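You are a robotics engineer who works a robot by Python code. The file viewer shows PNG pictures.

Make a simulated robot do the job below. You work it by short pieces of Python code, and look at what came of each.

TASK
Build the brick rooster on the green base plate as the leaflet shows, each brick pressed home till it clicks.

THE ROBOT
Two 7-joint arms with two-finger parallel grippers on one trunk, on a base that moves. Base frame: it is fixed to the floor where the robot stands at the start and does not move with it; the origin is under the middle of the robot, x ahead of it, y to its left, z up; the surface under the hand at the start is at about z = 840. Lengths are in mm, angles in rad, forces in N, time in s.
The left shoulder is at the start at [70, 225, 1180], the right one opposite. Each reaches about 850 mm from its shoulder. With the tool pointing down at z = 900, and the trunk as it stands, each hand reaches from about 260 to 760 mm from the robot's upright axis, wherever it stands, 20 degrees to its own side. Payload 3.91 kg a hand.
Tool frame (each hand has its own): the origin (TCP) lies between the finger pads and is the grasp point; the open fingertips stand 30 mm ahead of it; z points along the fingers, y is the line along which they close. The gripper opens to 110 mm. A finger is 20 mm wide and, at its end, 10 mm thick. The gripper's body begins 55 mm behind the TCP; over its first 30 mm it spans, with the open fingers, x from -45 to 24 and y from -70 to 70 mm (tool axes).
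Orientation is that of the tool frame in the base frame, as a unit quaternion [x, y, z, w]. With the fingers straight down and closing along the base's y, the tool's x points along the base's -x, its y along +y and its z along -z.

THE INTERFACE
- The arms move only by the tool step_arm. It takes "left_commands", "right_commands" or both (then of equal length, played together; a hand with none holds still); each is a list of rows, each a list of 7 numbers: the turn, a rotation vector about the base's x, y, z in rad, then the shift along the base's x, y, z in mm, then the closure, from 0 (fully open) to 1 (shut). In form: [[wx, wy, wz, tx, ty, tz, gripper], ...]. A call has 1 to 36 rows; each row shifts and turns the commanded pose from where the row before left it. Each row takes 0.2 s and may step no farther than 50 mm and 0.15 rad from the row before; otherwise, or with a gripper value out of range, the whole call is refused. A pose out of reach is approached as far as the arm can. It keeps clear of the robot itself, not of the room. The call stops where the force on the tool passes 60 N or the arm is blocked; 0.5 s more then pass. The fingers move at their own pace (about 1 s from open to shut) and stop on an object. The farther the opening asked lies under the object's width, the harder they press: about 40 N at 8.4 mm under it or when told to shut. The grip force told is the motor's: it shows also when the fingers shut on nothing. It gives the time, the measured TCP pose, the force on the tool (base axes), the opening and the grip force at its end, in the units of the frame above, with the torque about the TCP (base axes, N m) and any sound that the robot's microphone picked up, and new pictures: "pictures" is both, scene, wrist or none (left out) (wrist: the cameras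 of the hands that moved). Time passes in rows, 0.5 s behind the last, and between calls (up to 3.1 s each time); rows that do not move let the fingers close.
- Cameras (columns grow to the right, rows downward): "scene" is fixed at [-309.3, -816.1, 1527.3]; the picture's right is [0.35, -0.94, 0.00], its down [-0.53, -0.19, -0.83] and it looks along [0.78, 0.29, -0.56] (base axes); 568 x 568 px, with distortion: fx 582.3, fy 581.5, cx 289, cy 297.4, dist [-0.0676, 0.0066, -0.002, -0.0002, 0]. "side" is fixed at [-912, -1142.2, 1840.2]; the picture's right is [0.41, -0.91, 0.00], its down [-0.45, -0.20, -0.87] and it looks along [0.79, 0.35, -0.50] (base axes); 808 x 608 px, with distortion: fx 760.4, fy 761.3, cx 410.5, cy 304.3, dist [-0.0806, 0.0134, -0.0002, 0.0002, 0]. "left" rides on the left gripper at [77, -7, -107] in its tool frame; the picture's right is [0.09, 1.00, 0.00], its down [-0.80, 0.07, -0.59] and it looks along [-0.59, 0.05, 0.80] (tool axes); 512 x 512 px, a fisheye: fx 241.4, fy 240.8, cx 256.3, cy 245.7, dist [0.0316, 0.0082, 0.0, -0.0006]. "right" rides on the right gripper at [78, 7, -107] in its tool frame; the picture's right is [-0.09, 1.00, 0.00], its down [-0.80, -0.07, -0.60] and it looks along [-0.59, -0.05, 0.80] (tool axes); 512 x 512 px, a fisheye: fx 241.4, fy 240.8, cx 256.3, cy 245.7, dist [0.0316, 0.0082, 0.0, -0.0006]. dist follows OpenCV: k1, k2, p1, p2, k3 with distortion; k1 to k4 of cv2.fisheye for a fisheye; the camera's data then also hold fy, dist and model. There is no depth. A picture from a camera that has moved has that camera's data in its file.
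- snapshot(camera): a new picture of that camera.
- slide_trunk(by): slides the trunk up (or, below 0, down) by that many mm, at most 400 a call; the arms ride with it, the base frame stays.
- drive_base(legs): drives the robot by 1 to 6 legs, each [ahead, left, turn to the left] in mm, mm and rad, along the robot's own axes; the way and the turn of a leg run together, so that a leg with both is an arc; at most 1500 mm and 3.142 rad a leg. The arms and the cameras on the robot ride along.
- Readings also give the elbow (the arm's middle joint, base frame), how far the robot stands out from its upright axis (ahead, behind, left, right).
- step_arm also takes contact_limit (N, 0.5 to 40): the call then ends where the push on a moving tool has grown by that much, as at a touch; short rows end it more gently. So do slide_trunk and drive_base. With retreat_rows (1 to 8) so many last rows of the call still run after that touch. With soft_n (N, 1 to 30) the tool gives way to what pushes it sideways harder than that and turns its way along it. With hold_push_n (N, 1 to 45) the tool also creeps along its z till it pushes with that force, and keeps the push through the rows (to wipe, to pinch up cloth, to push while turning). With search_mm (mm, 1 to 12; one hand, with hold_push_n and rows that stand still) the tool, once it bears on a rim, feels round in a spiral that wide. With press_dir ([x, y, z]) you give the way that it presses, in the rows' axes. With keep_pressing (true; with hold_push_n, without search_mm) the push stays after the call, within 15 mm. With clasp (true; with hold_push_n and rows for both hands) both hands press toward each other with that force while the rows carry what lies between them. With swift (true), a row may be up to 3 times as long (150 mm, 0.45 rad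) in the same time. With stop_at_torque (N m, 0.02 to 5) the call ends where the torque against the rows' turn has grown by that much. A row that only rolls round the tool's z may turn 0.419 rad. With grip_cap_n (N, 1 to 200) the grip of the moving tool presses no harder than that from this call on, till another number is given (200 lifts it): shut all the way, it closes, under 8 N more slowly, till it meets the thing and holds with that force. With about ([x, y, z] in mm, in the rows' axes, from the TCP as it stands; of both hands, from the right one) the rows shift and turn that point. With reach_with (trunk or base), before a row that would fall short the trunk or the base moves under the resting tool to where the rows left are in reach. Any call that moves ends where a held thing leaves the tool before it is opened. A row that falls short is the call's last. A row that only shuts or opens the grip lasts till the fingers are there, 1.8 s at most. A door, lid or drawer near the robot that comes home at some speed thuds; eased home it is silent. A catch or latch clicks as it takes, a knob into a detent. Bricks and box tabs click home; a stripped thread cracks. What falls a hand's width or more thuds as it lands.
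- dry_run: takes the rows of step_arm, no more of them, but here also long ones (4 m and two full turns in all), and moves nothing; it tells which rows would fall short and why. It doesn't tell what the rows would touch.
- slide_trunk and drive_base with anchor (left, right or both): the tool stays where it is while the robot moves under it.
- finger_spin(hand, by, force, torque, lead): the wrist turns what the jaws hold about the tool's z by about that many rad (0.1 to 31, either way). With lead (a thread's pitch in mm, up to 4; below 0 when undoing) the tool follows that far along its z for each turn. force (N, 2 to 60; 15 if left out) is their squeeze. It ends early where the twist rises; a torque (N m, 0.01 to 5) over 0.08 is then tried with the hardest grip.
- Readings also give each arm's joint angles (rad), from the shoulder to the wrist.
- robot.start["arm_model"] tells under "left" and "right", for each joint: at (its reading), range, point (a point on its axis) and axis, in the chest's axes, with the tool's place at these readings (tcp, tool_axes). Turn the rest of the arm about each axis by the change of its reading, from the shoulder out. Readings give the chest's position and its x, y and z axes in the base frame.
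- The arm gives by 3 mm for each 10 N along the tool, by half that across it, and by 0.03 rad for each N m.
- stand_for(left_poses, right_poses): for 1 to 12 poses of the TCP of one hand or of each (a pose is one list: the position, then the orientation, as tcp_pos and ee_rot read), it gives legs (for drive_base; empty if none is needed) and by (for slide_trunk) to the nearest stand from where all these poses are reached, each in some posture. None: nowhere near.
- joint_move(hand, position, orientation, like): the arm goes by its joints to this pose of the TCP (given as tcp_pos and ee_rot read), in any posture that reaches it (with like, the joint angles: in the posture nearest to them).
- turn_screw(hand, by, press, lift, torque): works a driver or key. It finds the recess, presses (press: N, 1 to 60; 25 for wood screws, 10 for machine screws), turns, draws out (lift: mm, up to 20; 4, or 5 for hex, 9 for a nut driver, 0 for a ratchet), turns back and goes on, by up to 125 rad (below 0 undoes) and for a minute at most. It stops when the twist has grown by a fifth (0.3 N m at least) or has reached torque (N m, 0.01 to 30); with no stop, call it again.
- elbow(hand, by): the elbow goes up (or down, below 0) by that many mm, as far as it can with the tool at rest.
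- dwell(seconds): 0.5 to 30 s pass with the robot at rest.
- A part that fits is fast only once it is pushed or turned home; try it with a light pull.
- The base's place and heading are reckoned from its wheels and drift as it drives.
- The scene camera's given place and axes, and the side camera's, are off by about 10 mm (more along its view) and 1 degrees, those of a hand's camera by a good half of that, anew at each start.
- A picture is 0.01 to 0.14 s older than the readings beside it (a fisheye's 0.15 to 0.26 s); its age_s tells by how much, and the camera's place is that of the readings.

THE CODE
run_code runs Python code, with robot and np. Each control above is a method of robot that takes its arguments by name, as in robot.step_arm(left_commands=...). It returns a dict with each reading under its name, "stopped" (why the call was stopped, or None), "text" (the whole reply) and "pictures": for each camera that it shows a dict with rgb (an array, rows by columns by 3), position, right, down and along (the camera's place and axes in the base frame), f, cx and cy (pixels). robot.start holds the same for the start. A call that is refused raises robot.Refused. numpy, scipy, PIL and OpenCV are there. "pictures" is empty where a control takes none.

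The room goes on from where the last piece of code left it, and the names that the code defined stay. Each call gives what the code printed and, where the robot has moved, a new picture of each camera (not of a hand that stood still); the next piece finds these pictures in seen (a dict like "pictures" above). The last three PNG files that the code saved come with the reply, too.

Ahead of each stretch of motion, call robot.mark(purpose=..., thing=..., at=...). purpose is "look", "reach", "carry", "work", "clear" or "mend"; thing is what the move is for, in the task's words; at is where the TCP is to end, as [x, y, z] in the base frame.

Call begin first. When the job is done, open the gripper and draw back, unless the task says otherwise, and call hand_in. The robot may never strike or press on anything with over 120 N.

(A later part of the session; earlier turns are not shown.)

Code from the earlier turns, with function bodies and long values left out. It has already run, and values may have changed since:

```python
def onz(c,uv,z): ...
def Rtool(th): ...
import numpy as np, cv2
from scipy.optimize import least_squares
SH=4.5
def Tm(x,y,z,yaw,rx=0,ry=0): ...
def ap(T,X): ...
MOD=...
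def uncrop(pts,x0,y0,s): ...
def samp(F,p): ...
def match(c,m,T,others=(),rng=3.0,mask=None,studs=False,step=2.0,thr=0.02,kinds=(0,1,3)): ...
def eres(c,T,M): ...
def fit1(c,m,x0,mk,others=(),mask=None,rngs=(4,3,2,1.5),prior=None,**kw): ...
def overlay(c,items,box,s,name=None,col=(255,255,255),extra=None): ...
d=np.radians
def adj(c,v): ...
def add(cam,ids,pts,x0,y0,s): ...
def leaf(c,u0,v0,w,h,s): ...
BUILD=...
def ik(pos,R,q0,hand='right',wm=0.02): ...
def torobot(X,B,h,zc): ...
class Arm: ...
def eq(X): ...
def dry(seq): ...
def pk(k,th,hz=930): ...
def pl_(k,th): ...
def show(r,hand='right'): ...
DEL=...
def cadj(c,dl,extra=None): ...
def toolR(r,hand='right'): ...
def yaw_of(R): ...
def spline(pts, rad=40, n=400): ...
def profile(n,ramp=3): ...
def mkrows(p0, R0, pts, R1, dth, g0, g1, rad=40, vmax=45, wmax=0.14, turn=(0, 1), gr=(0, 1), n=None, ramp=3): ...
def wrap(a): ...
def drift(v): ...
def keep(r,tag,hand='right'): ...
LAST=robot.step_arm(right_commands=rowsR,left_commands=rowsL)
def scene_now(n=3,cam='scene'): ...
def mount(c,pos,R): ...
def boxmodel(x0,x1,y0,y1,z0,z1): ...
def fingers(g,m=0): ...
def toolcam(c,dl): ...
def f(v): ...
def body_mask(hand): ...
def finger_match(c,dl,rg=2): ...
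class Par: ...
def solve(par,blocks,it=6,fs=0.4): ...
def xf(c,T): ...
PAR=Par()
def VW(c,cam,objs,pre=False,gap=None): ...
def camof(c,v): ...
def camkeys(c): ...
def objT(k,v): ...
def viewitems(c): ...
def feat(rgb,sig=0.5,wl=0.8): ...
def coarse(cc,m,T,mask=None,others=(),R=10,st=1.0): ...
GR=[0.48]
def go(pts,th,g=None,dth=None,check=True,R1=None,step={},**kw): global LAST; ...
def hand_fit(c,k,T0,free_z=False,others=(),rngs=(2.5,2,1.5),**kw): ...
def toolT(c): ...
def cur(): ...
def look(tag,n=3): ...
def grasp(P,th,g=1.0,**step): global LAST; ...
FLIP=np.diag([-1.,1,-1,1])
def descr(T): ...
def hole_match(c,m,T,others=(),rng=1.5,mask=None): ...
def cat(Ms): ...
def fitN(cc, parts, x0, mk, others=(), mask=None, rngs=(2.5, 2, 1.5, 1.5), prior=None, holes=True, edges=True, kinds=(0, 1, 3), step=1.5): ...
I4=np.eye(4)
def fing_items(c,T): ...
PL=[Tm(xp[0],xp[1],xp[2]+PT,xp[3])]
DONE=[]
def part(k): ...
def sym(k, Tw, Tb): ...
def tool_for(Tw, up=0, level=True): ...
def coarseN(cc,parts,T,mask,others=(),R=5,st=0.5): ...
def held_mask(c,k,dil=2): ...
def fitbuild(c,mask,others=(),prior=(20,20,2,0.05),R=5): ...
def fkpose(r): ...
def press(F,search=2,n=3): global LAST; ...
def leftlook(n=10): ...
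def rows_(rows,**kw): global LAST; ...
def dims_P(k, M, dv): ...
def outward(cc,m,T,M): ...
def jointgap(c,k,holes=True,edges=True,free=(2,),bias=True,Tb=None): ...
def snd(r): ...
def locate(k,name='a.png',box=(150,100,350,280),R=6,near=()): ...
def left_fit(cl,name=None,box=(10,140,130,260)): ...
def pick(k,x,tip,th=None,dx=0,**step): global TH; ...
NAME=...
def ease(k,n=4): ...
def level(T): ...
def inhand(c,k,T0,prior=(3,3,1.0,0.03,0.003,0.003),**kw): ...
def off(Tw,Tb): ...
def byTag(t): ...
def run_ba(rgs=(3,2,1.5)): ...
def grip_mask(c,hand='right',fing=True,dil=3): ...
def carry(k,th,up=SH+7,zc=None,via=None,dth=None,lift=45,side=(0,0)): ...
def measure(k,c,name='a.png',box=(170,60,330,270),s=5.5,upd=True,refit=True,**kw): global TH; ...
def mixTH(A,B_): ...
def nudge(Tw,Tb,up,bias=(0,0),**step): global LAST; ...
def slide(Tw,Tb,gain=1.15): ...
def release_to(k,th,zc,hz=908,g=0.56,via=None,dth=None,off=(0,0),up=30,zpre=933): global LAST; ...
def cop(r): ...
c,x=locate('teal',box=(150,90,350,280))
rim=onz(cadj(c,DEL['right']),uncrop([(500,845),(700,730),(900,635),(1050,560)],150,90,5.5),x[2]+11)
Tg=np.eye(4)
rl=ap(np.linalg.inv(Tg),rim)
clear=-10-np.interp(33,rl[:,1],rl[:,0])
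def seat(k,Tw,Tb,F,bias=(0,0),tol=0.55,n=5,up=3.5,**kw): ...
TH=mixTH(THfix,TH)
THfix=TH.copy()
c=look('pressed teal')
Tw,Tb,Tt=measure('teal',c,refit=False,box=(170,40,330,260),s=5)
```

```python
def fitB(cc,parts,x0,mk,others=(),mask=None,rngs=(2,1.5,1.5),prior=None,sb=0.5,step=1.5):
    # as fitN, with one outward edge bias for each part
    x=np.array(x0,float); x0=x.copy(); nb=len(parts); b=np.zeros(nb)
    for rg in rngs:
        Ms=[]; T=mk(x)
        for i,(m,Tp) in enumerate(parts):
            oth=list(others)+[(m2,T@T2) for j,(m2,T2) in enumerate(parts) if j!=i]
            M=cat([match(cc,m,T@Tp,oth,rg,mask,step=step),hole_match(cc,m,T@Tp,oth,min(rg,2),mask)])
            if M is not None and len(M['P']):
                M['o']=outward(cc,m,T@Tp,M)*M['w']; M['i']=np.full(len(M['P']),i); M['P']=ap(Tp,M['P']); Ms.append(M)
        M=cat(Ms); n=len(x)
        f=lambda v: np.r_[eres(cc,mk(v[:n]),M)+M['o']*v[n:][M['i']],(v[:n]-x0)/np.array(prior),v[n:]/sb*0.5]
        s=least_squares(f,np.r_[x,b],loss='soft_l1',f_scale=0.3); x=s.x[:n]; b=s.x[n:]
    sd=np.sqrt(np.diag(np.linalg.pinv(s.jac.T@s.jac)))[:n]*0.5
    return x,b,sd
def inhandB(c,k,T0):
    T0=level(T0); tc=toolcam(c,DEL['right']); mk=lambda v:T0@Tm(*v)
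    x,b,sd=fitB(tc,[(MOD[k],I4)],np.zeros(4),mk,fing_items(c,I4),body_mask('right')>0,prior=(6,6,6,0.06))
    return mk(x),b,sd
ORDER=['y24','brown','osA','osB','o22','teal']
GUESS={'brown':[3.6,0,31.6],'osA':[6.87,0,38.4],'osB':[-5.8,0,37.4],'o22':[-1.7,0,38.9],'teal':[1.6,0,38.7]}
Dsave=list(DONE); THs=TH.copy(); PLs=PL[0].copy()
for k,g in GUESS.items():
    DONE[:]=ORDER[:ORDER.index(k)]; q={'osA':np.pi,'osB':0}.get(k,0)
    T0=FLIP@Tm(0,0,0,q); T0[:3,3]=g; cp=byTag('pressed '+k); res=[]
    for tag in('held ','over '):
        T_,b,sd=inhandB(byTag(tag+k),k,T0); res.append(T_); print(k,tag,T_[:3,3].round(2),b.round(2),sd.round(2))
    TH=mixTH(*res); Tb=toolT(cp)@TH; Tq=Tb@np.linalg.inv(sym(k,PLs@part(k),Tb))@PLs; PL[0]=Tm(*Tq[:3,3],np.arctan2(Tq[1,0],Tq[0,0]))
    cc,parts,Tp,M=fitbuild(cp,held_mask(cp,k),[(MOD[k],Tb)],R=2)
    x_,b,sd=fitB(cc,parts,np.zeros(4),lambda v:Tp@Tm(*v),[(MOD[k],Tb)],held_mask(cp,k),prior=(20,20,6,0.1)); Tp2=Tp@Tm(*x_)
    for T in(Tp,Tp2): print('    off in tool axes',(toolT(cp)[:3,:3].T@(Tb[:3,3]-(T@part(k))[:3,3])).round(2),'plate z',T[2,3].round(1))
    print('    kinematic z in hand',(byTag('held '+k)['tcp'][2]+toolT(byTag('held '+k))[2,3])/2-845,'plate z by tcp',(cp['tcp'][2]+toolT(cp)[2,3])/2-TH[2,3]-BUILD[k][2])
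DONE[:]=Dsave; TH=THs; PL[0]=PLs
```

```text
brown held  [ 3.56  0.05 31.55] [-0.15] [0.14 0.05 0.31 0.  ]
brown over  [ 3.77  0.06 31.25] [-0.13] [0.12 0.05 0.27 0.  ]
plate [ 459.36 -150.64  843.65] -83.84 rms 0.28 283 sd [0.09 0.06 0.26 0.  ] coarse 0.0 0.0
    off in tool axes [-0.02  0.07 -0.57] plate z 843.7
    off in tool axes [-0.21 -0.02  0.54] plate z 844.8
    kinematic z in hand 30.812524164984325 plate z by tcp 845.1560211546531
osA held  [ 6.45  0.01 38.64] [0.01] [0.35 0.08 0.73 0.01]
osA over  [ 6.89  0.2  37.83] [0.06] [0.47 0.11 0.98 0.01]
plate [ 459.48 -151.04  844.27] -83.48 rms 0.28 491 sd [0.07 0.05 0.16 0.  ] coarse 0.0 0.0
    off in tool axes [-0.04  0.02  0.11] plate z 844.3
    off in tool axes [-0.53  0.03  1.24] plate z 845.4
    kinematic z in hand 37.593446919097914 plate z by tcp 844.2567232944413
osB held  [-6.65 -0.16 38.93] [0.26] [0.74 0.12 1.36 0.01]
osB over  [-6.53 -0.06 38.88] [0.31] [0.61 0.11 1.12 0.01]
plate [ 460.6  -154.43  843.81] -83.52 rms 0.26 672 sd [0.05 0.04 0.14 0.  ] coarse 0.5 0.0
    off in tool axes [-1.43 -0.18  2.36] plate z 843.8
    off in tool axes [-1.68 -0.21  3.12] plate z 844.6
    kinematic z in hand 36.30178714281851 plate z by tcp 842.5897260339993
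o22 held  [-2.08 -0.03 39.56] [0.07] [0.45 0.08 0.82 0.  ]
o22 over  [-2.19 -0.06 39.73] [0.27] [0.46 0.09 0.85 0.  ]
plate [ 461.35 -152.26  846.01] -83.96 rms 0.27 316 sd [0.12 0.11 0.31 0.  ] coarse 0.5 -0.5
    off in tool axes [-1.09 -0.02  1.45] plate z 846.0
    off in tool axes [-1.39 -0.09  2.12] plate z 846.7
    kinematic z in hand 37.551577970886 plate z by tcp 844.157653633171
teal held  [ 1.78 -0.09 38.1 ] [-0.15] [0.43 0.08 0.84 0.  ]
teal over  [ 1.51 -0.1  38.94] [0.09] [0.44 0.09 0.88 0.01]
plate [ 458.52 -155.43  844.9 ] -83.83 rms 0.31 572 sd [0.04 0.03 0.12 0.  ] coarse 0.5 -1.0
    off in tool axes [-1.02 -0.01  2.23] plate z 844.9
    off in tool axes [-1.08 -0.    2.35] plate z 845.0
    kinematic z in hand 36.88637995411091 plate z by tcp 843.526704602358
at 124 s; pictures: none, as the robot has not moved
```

```python
DONE.append('teal'); print(DONE)
def inhandZ(c,k,T0,z):
    T0=level(T0).copy(); T0[0,3]-=(z-T0[2,3])*0.55; T0[2,3]=z; tc=toolcam(c,DEL['right']); mk=lambda v:T0@Tm(v[0],v[1],0,v[2])
    x,b,sd=fitB(tc,[(MOD[k],I4)],np.zeros(3),mk,fing_items(c,I4),body_mask('right')>0,prior=(6,6,0.03))
    return mk(x)
def settleTH(k,c):
    # depth from the grasp height and the pictures; the rest from the two pictures
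    global TH
    ch=byTag('held '+k); kin=(ch['tcp'][2]+toolT(ch)[2,3])/2-845+0.4
    Tv,_,_=inhand(c,k,THfix); z=0.72*kin+0.28*((Tv[2,3]+THfix[2,3])/2-0.8)
    A=inhandZ(ch,k,THfix,z); B_=inhandZ(c,k,THfix,z); TH=mixTH(A,B_)
    print('kin',round(kin,2),'vision',THfix[2,3].round(2),Tv[2,3].round(2),'at grasp',descr(A),'| now',descr(B_))
ease('teal',3)
v=PAR.v['gA']; print(v,np.degrees(v[2]))
robot.mark(purpose='reach',thing=NAME['gA'],at=[float(v[0]),float(v[1]),882])
release_to('gA',v[2]+np.pi/2,968,g=0.57,up=32)
c,x=locate('gA',box=(150,90,350,280))
```

```text
['y24', 'brown', 'osA', 'osB', 'o22', 'teal']
t 124.5 stopped None pos [457.0, -121.0, 921.4] rot [0.747, -0.665, 0.0, 0.001] F [-1.2, -0.1, 0.3] T [0.1, -0.02, -0.03] gap 30.3 grip 39.9 q [1.501, 0.332, -1.943, 1.1, -1.183, 0.113, 1.499]
   >> right_mean force: [-0.89, -2.05, 7.31]
[ 571.856 -593.499    0.47 ] 26.914767213530467
17 rows; err [-0.1  1.6 -0.9]
t 129.6 stopped None pos [571.8, -591.9, 907.1] rot [0.852, -0.524, -0.002, -0.002] F [-0.1, 0.2, -0.7] T [-0.01, 0.01, 0.0] gap 47.3 grip 0.0 q [1.529, 1.669, -2.018, 1.637, -1.077, -0.026, 0.307]
gA [ 572.55 -591.43  844.64] 26.35 rms 0.18 182 sd [0.1  0.25 0.54 0.01] vs expected [ 0.7  2.1 -0.4] tool [ 572.5 -591.   906. ]
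at 130 s; pictures: scene, right, side, a.png
```

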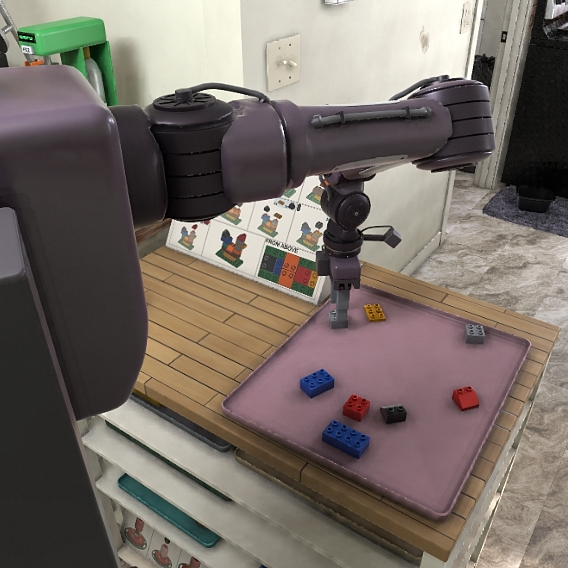

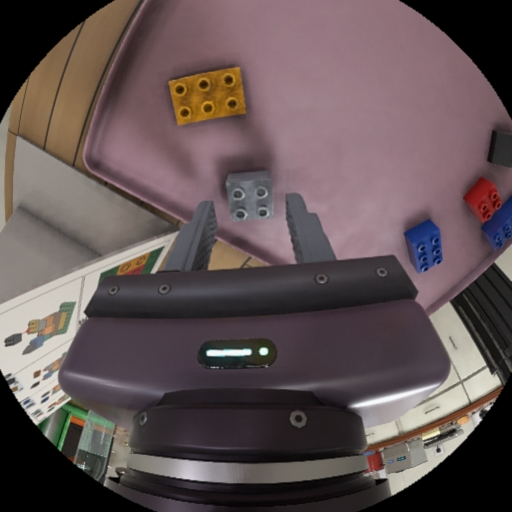

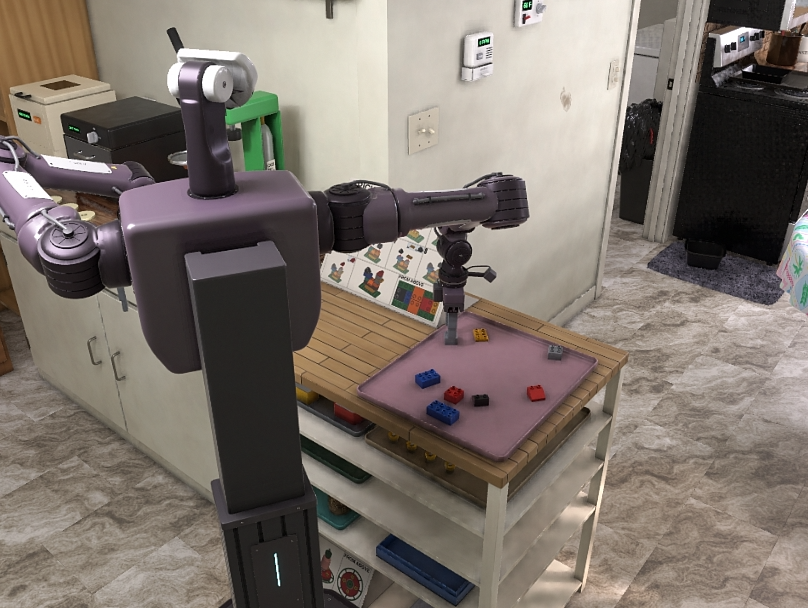

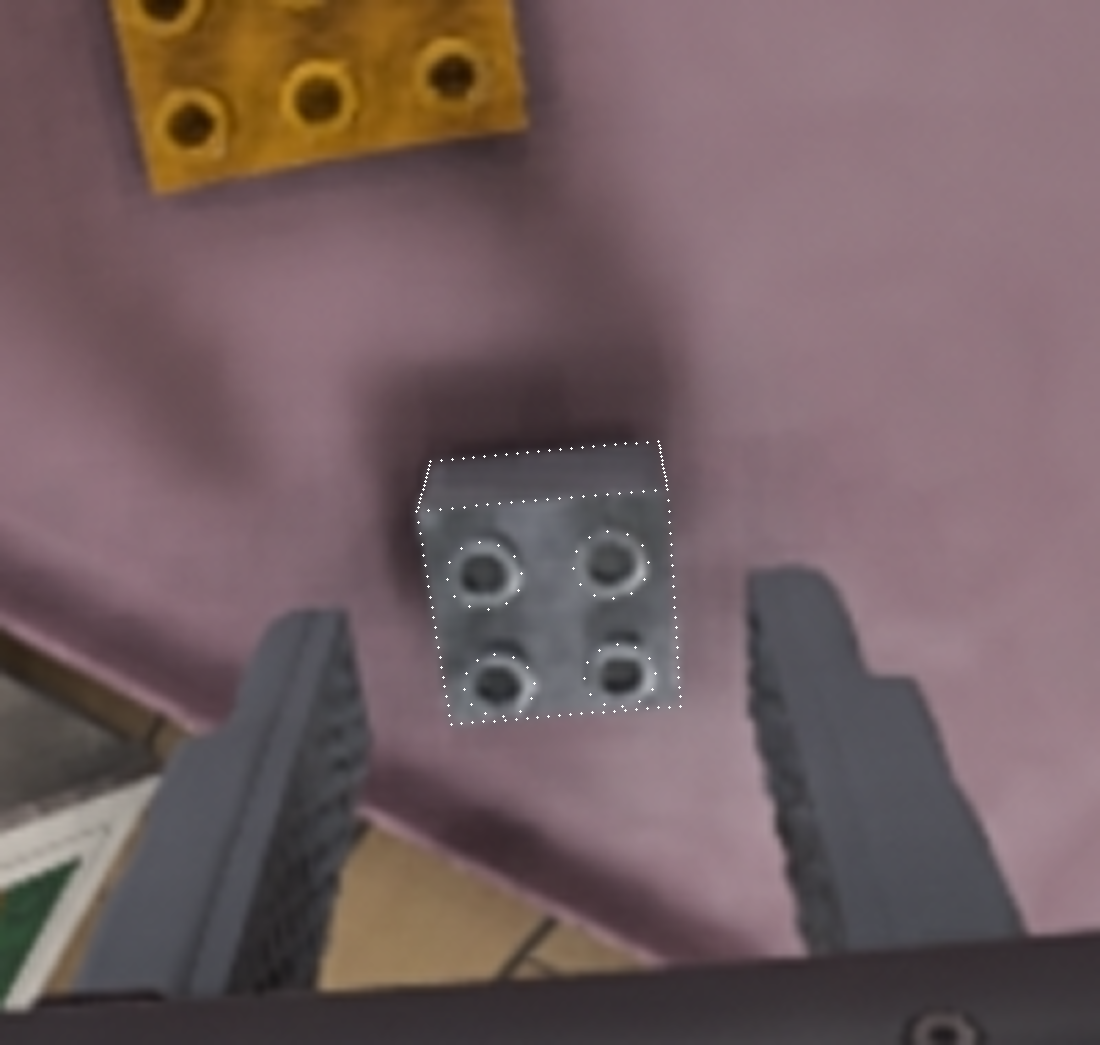

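```python
c=pick('gA',x,7,th=x[3]+np.pi/2); THfix=TH.copy()
c=carry('gA',d(96.2),up=SH+7,lift=35)
settleTH('gA',c)
Tw,Tb,Tt=measure('gA',c,refit=False,box=(170,100,330,280),s=6)
```

```text
t 131.9 stopped None pos [571.0, -592.6, 882.2] rot [0.851, -0.526, -0.001, 0.003] F [0.6, -0.1, 0.0] T [0.0, 0.05, -0.01] gap 30.3 grip 39.6 q [1.478, 1.621, -2.059, 1.6, -0.991, -0.016, 0.321]
expected pos [-0.54 -2.82 39.13]  turn(deg; about tool-forward, tool-y, up) [-0.18 -0.22 -0.46]
held pos [-0.34  0.05 38.56]  turn(deg; about tool-forward, tool-y, up) [-0.05 -0.03  0.27] 0.22 167
14 rows; err [-0.2 -1.3 -1.5] yaw err 0.0
t 135.1 stopped None pos [461.8, -188.9, 951.1] rot [0.743, -0.67, 0.0, -0.002] F [-0.3, -0.9, 0.7] T [0.01, 0.0, -0.03] gap 30.3 grip 39.8 q [1.588, 0.599, -1.93, 1.461, -1.216, 0.044, 1.58]
kin 38.39 vision 38.56 38.17 at grasp pos [-0.12  0.1  38.16]  turn(deg; about tool-forward, tool-y, up) [0.   0.   0.29] | now pos [-0.07  0.13 38.16]  turn(deg; about tool-forward, tool-y, up) [0.   0.   0.17]
plate [ 459.56 -156.14  845.82] -83.66 rms 0.27 480 sd [0.07 0.09 0.21 0.  ] coarse 1.5 0.0
brick off target (along, across, up) [ 0.89 -3.17 10.5 ] turn deg [ 0.2   0.33 -0.22]
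at 135 s; pictures: scene, right, side, a.png
```

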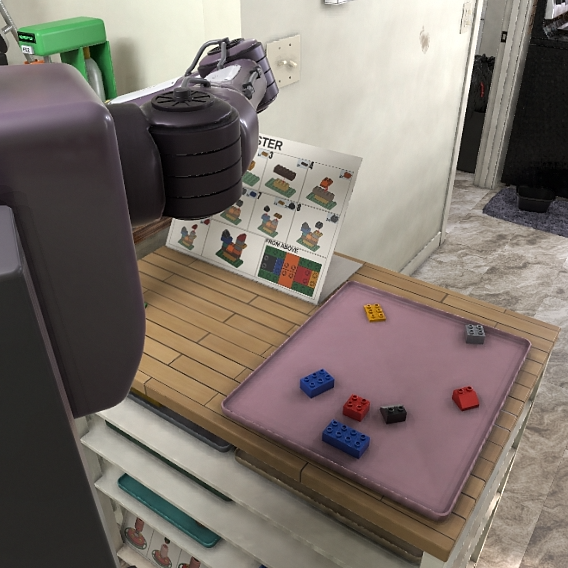

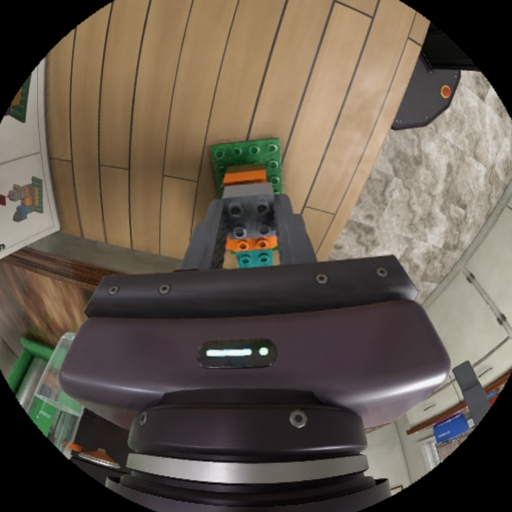

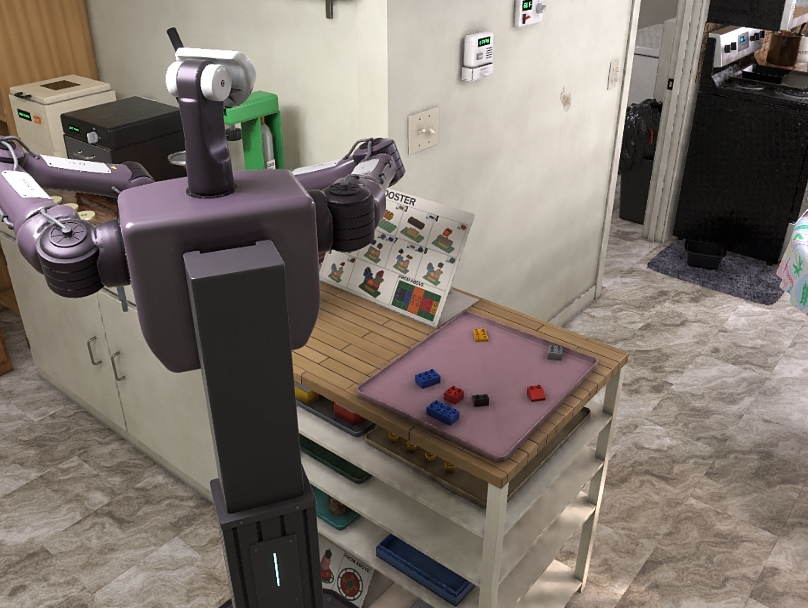

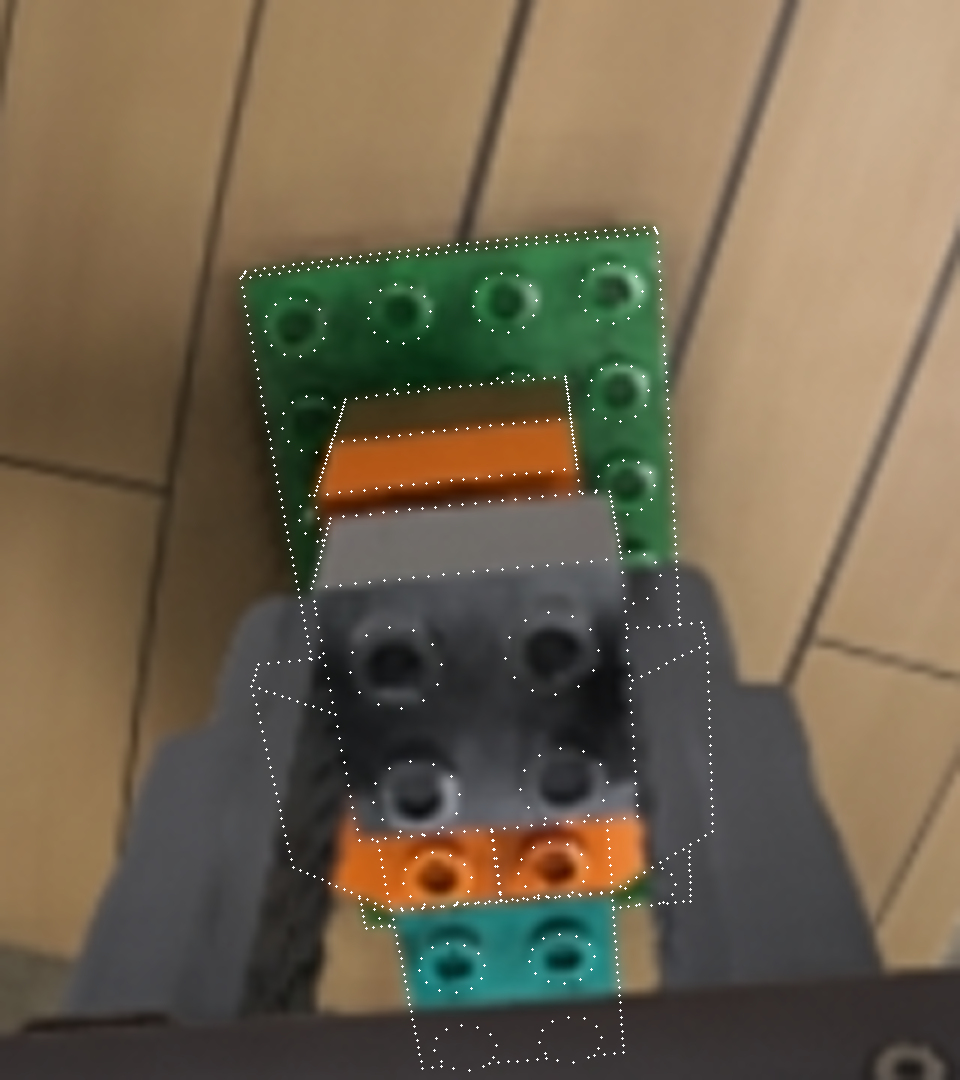

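```python
def seat(k,Tw,Tb,F,bias=(0,0),tol=0.6,n=5,up=3.8,**kw):
    p=cur()[0]+Tw[:3,3]-Tb[:3,3]
    robot.mark(purpose='work',thing=NAME[k],at=[float(a) for a in p])
    nudge(Tw,Tb,up,bias)
    c=look('low '+k); Tw,Tb,Tt=measure(k,c,refit=False,**kw); E=off(Tw,Tb)
    good=lambda E: np.hypot(E[0],E[1])<=tol or (E[2]<2.9 and abs(E[1])<0.3 and abs(E[0])<0.9)
    if not good(E) and np.hypot(E[0],E[1])<2.5:
        dp=(Tw[:3,3]-Tb[:3,3])*1.1; print('slide',dp[:2].round(2))
        rows_([[0,0,0,dp[0]/2,dp[1]/2,0,GR[0]]]*2+[[0,0,0,0,0,0,GR[0]]]*2,hold_push_n=2.5)
        c=look('slid '+k); Tw,Tb,Tt=measure(k,c,refit=False,**kw); E=off(Tw,Tb)
    if good(E):
        press(F,search=0,n=n); print('centre of pressure',cop(LAST)); c=look('pressed '+k); Tw,Tb,Tt=measure(k,c,refit=False,**kw)
    return Tw,Tb,Tt
Tw,Tb,Tt=seat('gA',Tw,Tb,20,box=(170,100,330,280),s=6)
```

```text
nudge [ 3.05  1.23 -6.7 ] [0.   0.   0.22]
t 136.1 stopped None pos [465.6, -188.0, 945.0] rot [0.743, -0.67, 0.0, -0.002] F [0.4, -0.6, -0.5] T [0.01, -0.01, -0.01] gap 30.3 grip 40.4 q [1.576, 0.59, -1.936, 1.431, -1.206, 0.045, 1.56]
plate [ 462.02 -154.39  845.28] -83.76 rms 0.29 468 sd [0.08 0.09 0.2  0.  ] coarse 2.5 1.5
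brick off target (along, across, up) [-0.37  0.23  4.83] turn deg [ 0.17  0.32 -0.08]
t 137.3 stopped None pos [466.6, -187.6, 944.7] rot [0.743, -0.67, 0.0, 0.002] F [-1.1, -4.7, 20.2] T [-0.33, 0.26, 0.03] gap 30.3 grip 39.9 q [1.569, 0.574, -1.934, 1.398, -1.213, 0.063, 1.545]
   >> right_mean force: [0.1, -2.93, 16.1]
centre of pressure [  6.3 -11.4]
plate [ 460.92 -155.48  844.25] -83.49 rms 0.25 455 sd [0.08 0.09 0.2  0.  ] coarse -1.0 -1.5
brick off target (along, across, up) [-0.7   1.25  3.45] turn deg [-0.23 -0.16 -0.25]
at 137 s; pictures: scene, right, side, a.png
```

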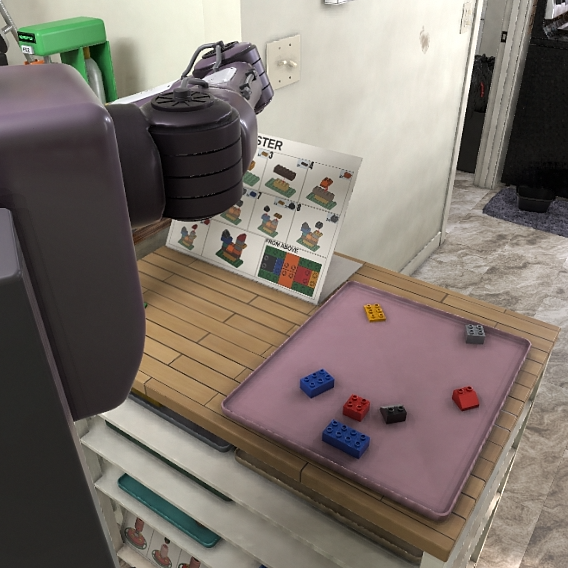

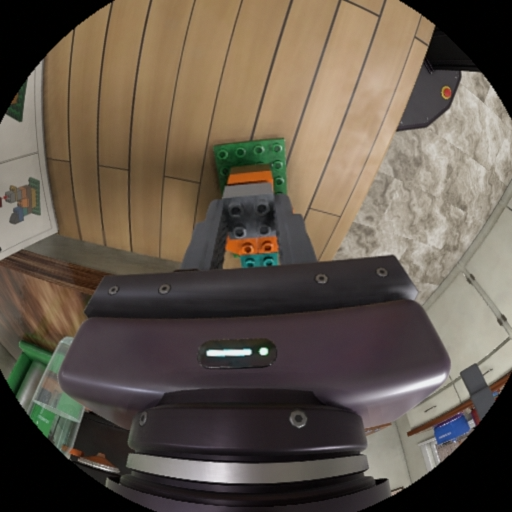

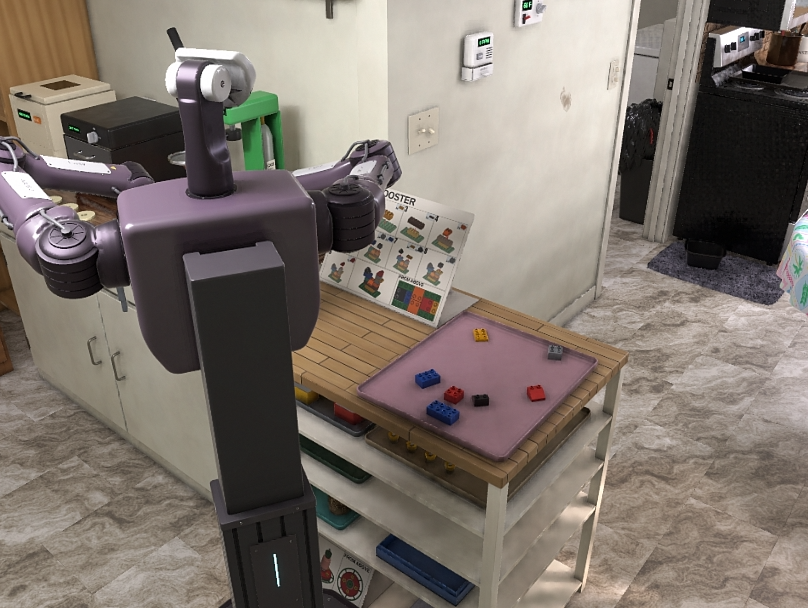

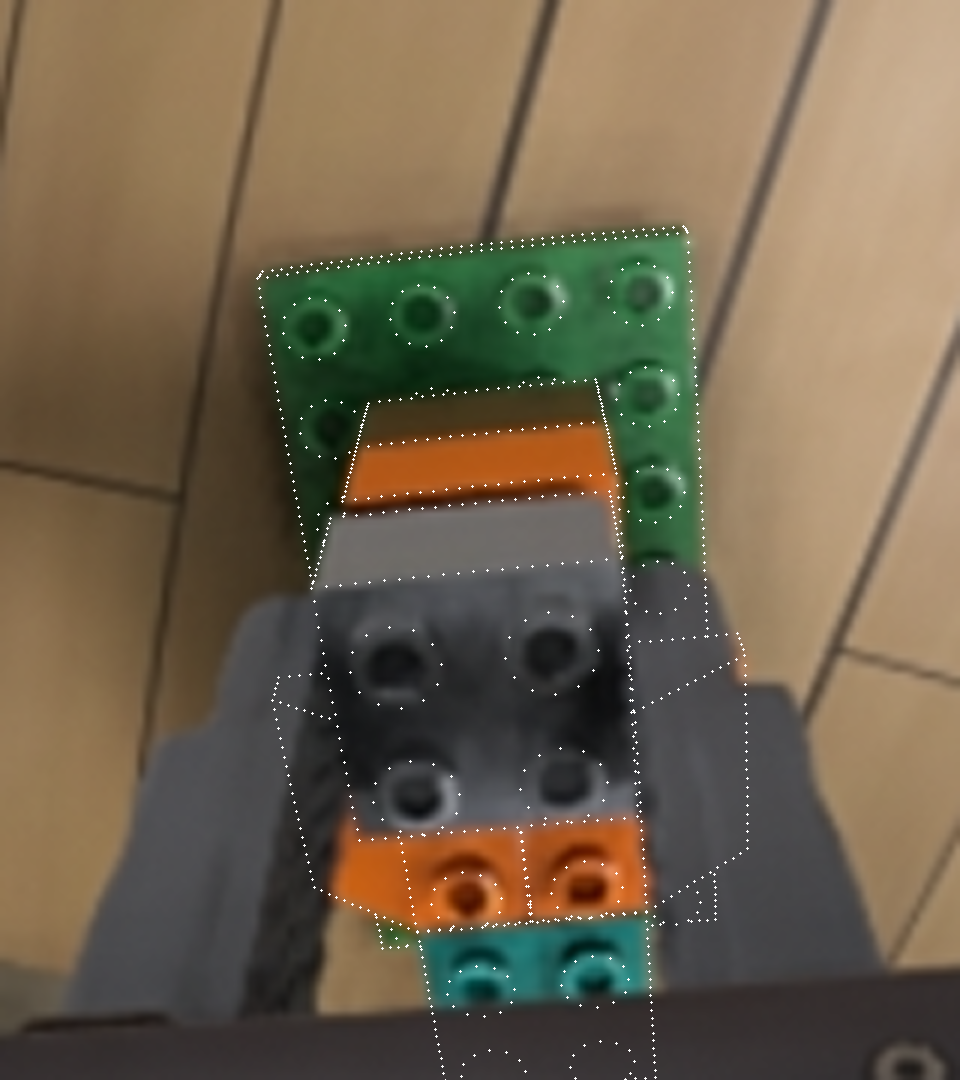

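```python
def rayfix(E):   # on top of the studs the height is known, which fixes the depth along the camera's ray
    return np.array([E[0]+0.55*(4.1-E[2])*0.7,E[1]])
def mend(k,Tw,Tb,F,n=5,**kw):
    p=cur()[0]+Tw[:3,3]-Tb[:3,3]; robot.mark(purpose='mend',thing=NAME[k],at=[float(a) for a in p])
    e=rayfix(off(Tw,Tb)); dp=PL[0][:3,:3]@np.r_[-e*1.05,0]; print('slide',dp.round(2))
    rows_([[0,0,0,0,0,0,GR[0]]]*2+[[0,0,0,dp[0]/3,dp[1]/3,0,GR[0]]]*3+[[0,0,0,0,0,0,GR[0]]]*2,hold_push_n=2.5)
    c=look('slid '+k); Tw,Tb,Tt=measure(k,c,refit=False,**kw); E=off(Tw,Tb)
    if abs(E[1])<0.4 and abs(E[0])<0.8:
        robot.mark(purpose='work',thing=NAME[k],at=[float(a) for a in p])
        press(F,search=0,n=n); print('centre of pressure',cop(LAST)); c=look('pressed '+k); Tw,Tb,Tt=measure(k,c,refit=False,**kw)
    return Tw,Tb,Tt
Tw,Tb,Tt=mend('gA',Tw,Tb,20,box=(170,100,330,280),s=6)
```

```text
slide [-1.25 -0.62  0.  ]
t 139.0 stopped None pos [463.0, -188.4, 945.2] rot [0.743, -0.669, 0.0, -0.002] F [-0.1, 0.9, 0.8] T [0.01, 0.02, 0.01] gap 30.3 grip 39.9 q [1.571, 0.588, -1.93, 1.429, -1.21, 0.044, 1.559]
   >> right_mean force: [-0.06, -0.07, 0.83]
plate [ 460.52 -156.35  845.22] -83.91 rms 0.26 434 sd [0.09 0.09 0.2  0.  ] coarse -0.5 -0.5
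brick off target (along, across, up) [-0.35 -0.11  3.19] turn deg [0.11 0.12 0.16]
t 140.3 stopped None pos [464.0, -187.7, 940.4] rot [0.743, -0.67, 0.001, 0.0] F [-0.6, -2.9, 19.7] T [-0.23, 0.09, 0.05] gap 30.3 grip 40.2 q [1.559, 0.576, -1.93, 1.401, -1.206, 0.047, 1.548]
   >> right_mean force: [0.55, -1.17, 13.52]
   >> heard: click
centre of pressure [ 5.8 -3.9]
plate [ 459.76 -155.35  844.67] -84.28 rms 0.26 441 sd [0.08 0.09 0.2  0.  ] coarse -1.0 1.0
brick off target (along, across, up) [-0.37 -0.1  -0.54] turn deg [ 0.02 -0.15  0.4 ]
at 140 s; pictures: scene, right, side, a.png
```

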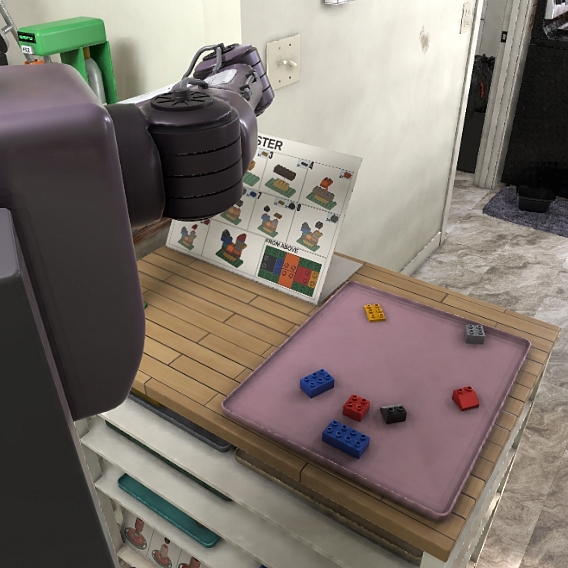

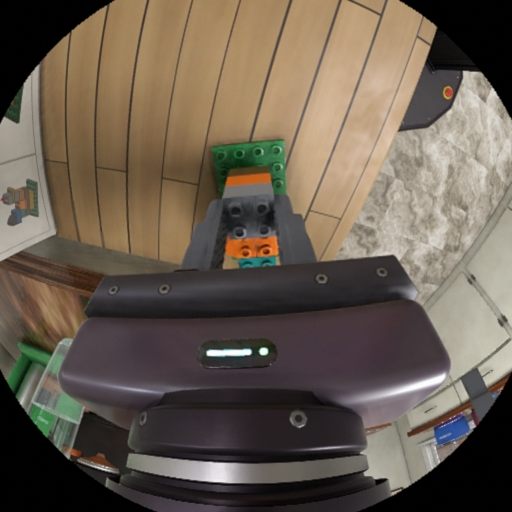

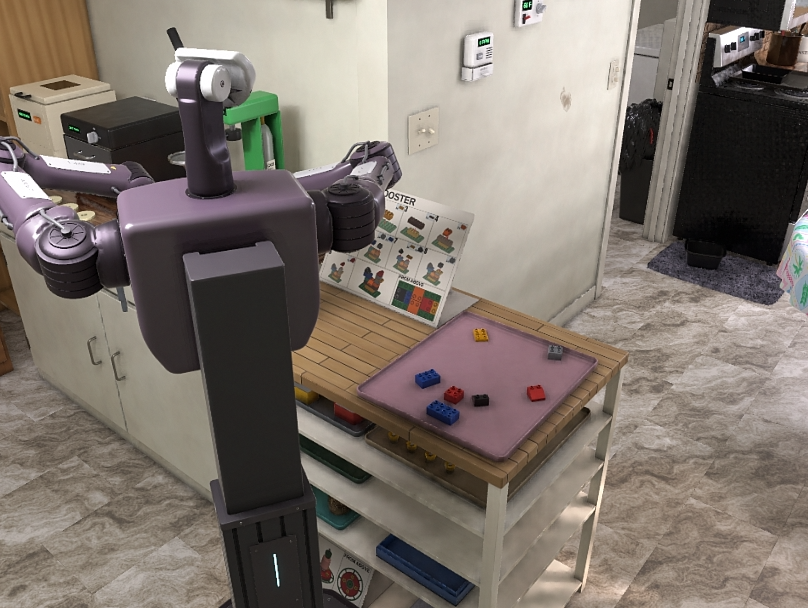

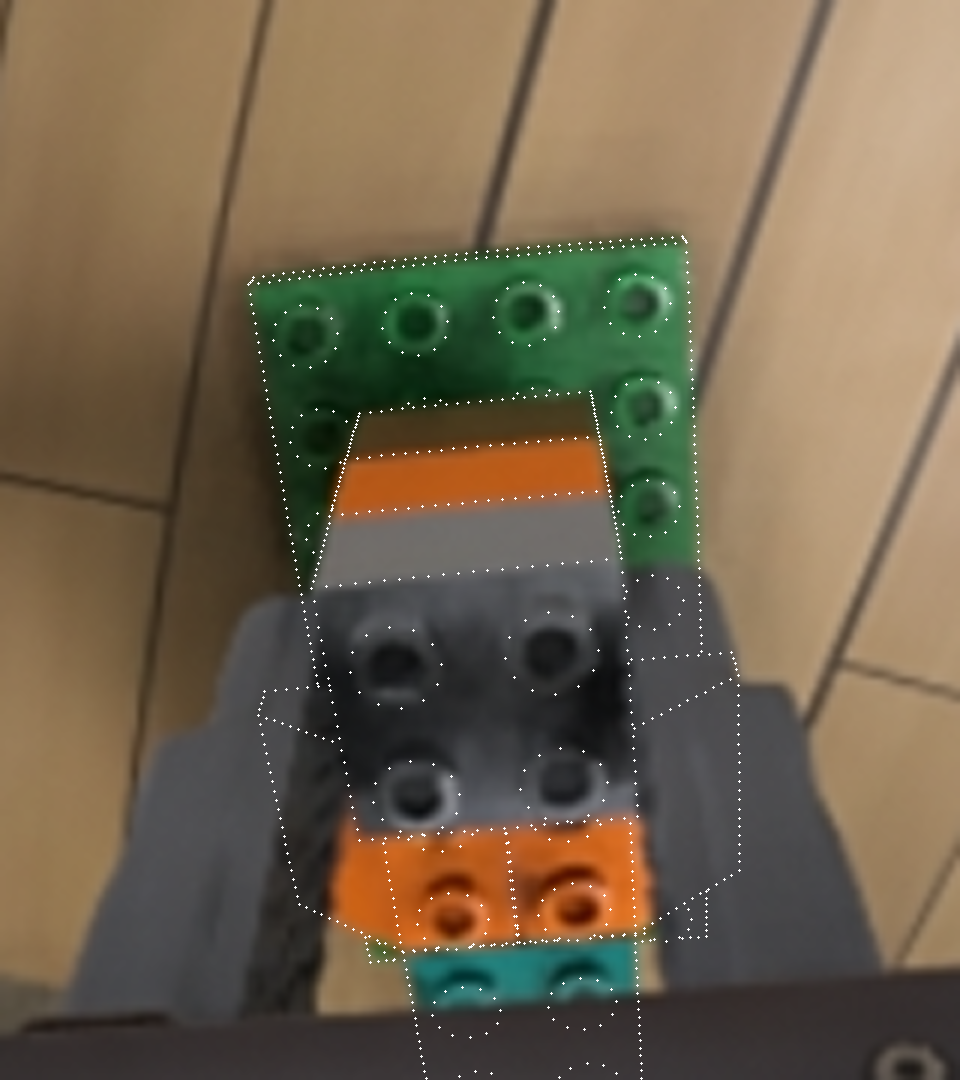

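```python
DONE.append('gA')
ease('gA',3)
v=PAR.v['b23']; print(v,np.degrees(v[2])); o_=np.array([np.cos(v[2]),np.sin(v[2])])*7
robot.mark(purpose='reach',thing=NAME['b23'],at=[float(v[0]+o_[0]),float(v[1]+o_[1]),882])
release_to('b23',v[2]+np.pi,984,g=0.56,up=26,off=o_)
c,x=locate('b23',box=(150,90,350,280))
cl,_=leftlook(6); left_fit(cl,'b.png',box=(0,140,120,260));
```

```text
t 141.2 stopped None pos [463.5, -187.3, 941.5] rot [0.743, -0.67, 0.001, 0.0] F [0.4, -0.5, -0.3] T [-0.07, 0.0, 0.07] gap 30.3 grip 39.4 q [1.56, 0.585, -1.927, 1.422, -1.211, 0.038, 1.557]
   >> right_mean force: [0.87, -1.27, 6.72]
[ 390.408 -611.097   -0.611] -35.011253605810296
16 rows; err [ 0.8 -2.9 -1.2]
t 146.6 stopped None pos [396.9, -618.0, 906.8] rot [0.954, -0.3, 0.001, -0.003] F [-0.3, 0.4, -0.5] T [-0.02, -0.01, 0.02] gap 48.3 grip 0.0 q [1.477, 2.117, -2.122, 2.217, -1.007, -0.321, -0.159]
b23 [ 389.56 -611.82  842.04] -34.6 rms 0.23 211 sd [0.15 0.14 0.37 0.  ] vs expected [-0.8 -0.7 -3. ] tool [ 395.9 -618.5  906.7]
left view: plate [ 461.3 -158.5] -83.67 0.29 997
at 147 s; pictures: scene, right, side, a.png, b.png
```

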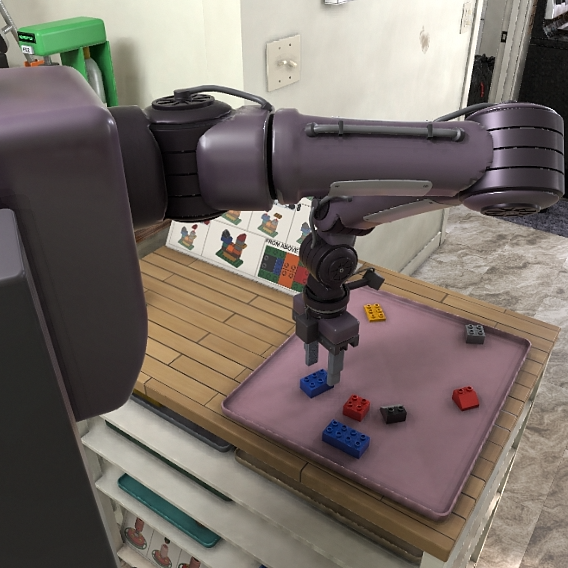

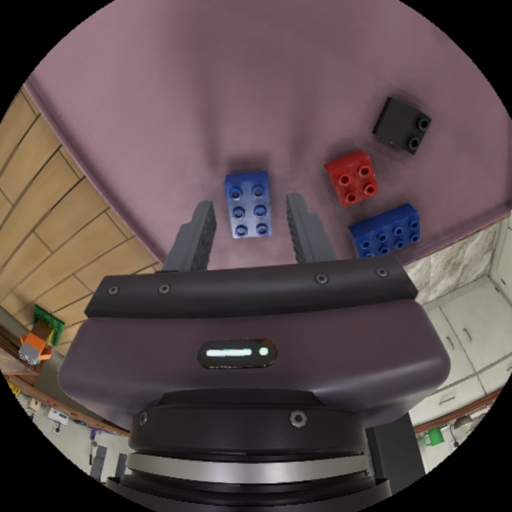

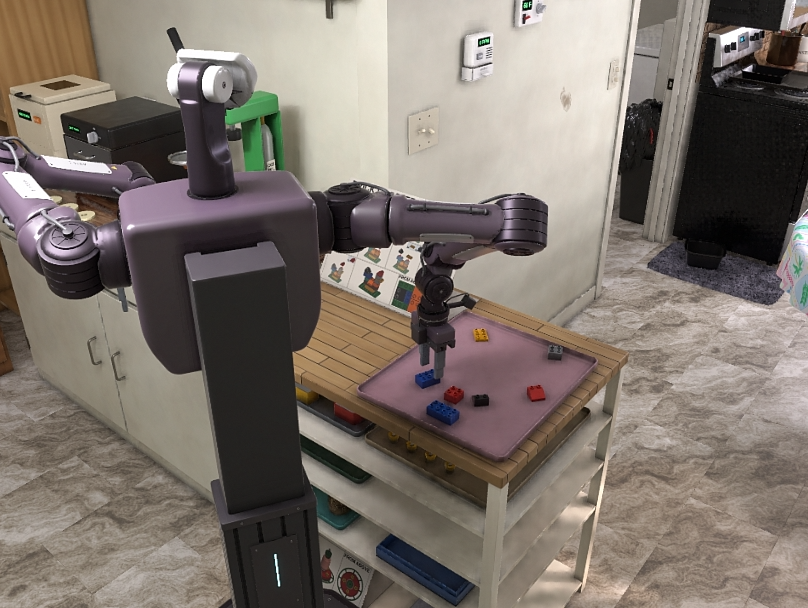

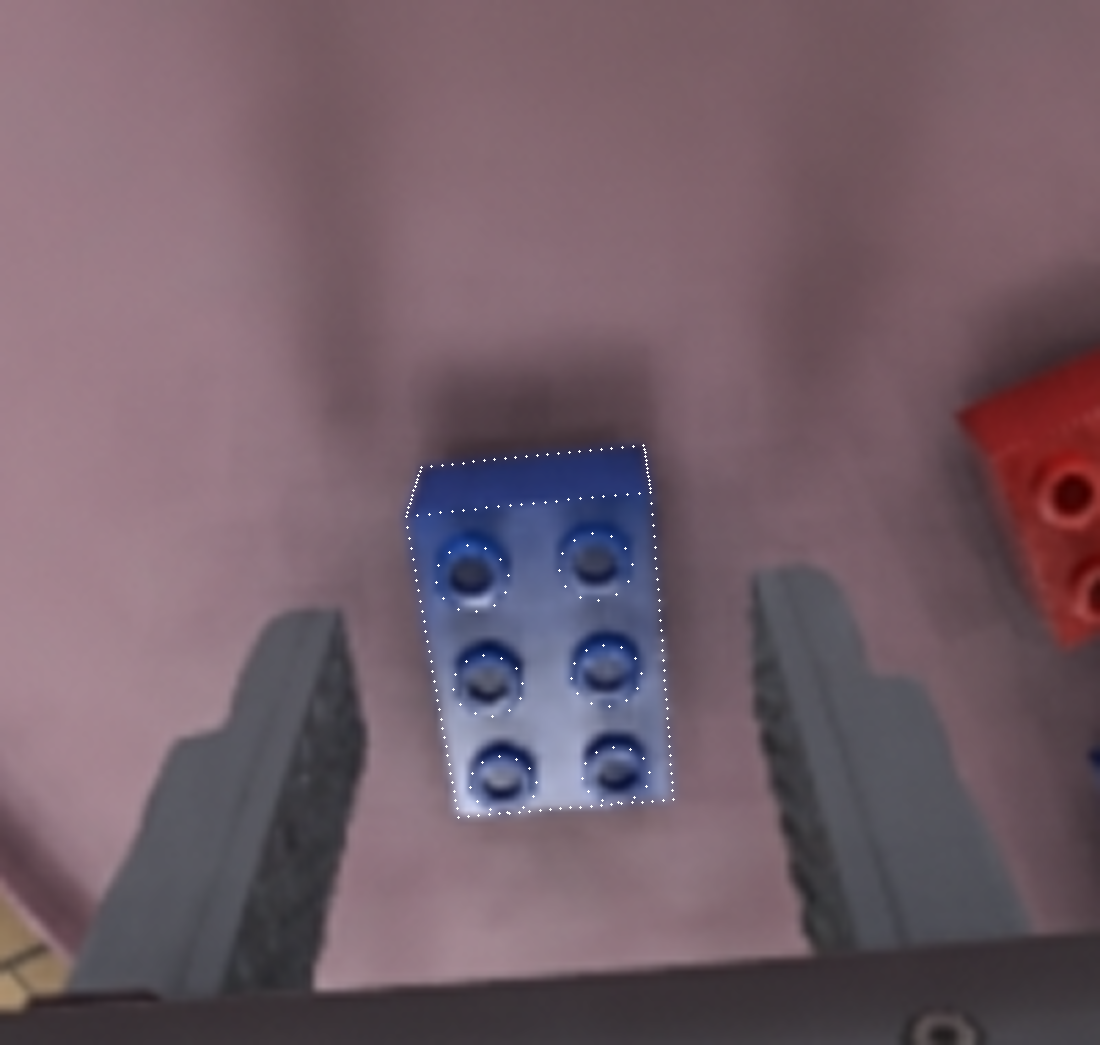

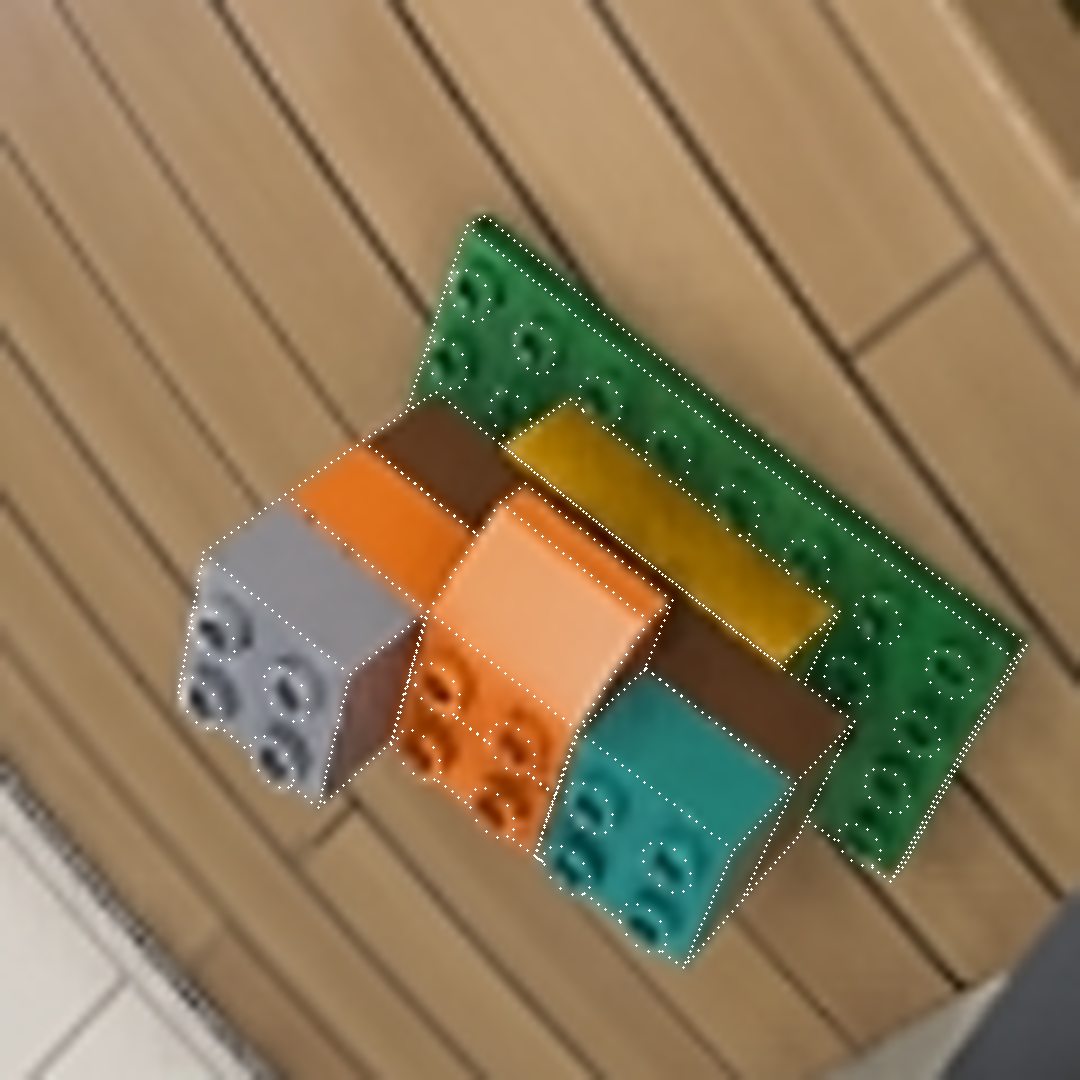

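```python
def seat(k,Tw,Tb,F,bias=(0,0),n=5,up=4.6,**kw):
    p=cur()[0]+Tw[:3,3]-Tb[:3,3]
    robot.mark(purpose='work',thing=NAME[k],at=[float(a) for a in p])
    nudge(Tw,Tb,up,bias)
    c=look('low '+k); Tw,Tb,Tt=measure(k,c,refit=False,**kw); E=off(Tw,Tb)
    for i in range(2):
        if np.hypot(E[0],E[1])>2.5: return Tw,Tb,Tt
        e=E[:2]+[0.25,0] if i==0 else rayfix(E)
        dp=PL[0][:3,:3]@np.r_[-e,0]; print('touch',dp[:2].round(2))
        rows_([[0,0,0,dp[0]/2,dp[1]/2,0,GR[0]]]*2+[[0,0,0,0,0,0,GR[0]]]*(3 if i==0 else 2),hold_push_n=3)
        c=look('slid '+k); Tw,Tb,Tt=measure(k,c,refit=False,**kw); E=off(Tw,Tb); e=rayfix(E)
        if np.hypot(*e)<0.5 or (E[2]<2.9 and abs(E[1])<0.3):
            press(F,search=0,n=n); print('centre of pressure',cop(LAST)); c=look('pressed '+k); return measure(k,c,refit=False,**kw)
    return Tw,Tb,Tt
c=pick('b23',x,9,dx=7); THfix=TH.copy()
c=carry('b23',d(96),up=SH+7,lift=35,zc=986)
settleTH('b23',c)
Tw,Tb,Tt=measure('b23',c,refit=False,box=(170,40,330,280),s=4.5)
```

```text
t 149.2 stopped None pos [395.4, -613.8, 881.0] rot [0.954, -0.299, -0.003, 0.002] F [-1.2, -0.1, 2.1] T [-0.05, 0.0, -0.03] gap 30.3 grip 40.5 q [1.511, 2.046, -2.234, 2.159, -0.934, -0.347, -0.159]
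expected pos [-6.29  1.64 40.83]  turn(deg; about tool-forward, tool-y, up) [-0.35  0.14  0.28]
held pos [-7.36  0.01 38.44]  turn(deg; about tool-forward, tool-y, up) [-0.06 -0.01  0.04] 0.33 226
16 rows; err [-0.1  1.6  0.4] yaw err 0.06
t 153.3 stopped None pos [456.4, -121.3, 952.6] rot [0.742, -0.671, 0.001, 0.001] F [1.1, -0.7, -0.4] T [0.04, 0.01, 0.01] gap 30.3 grip 39.5 q [1.625, 0.337, -2.035, 1.189, -1.171, 0.204, 1.595]
kin 37.33 vision 38.44 38.55 at grasp pos [-6.8   0.11 37.43]  turn(deg; about tool-forward, tool-y, up) [0.   0.   0.08] | now pos [-6.68  0.14 37.43]  turn(deg; about tool-forward, tool-y, up) [ 0.    0.   -0.06]
plate [ 460.5  -155.81  844.84] -84.18 rms 0.28 606 sd [0.04 0.03 0.15 0.  ] coarse 1.0 -0.5
brick off target (along, across, up) [-2.66 -1.09 11.53] turn deg [ 0.1  -0.14 -0.05]
at 153 s; pictures: scene, right, side, a.png
```

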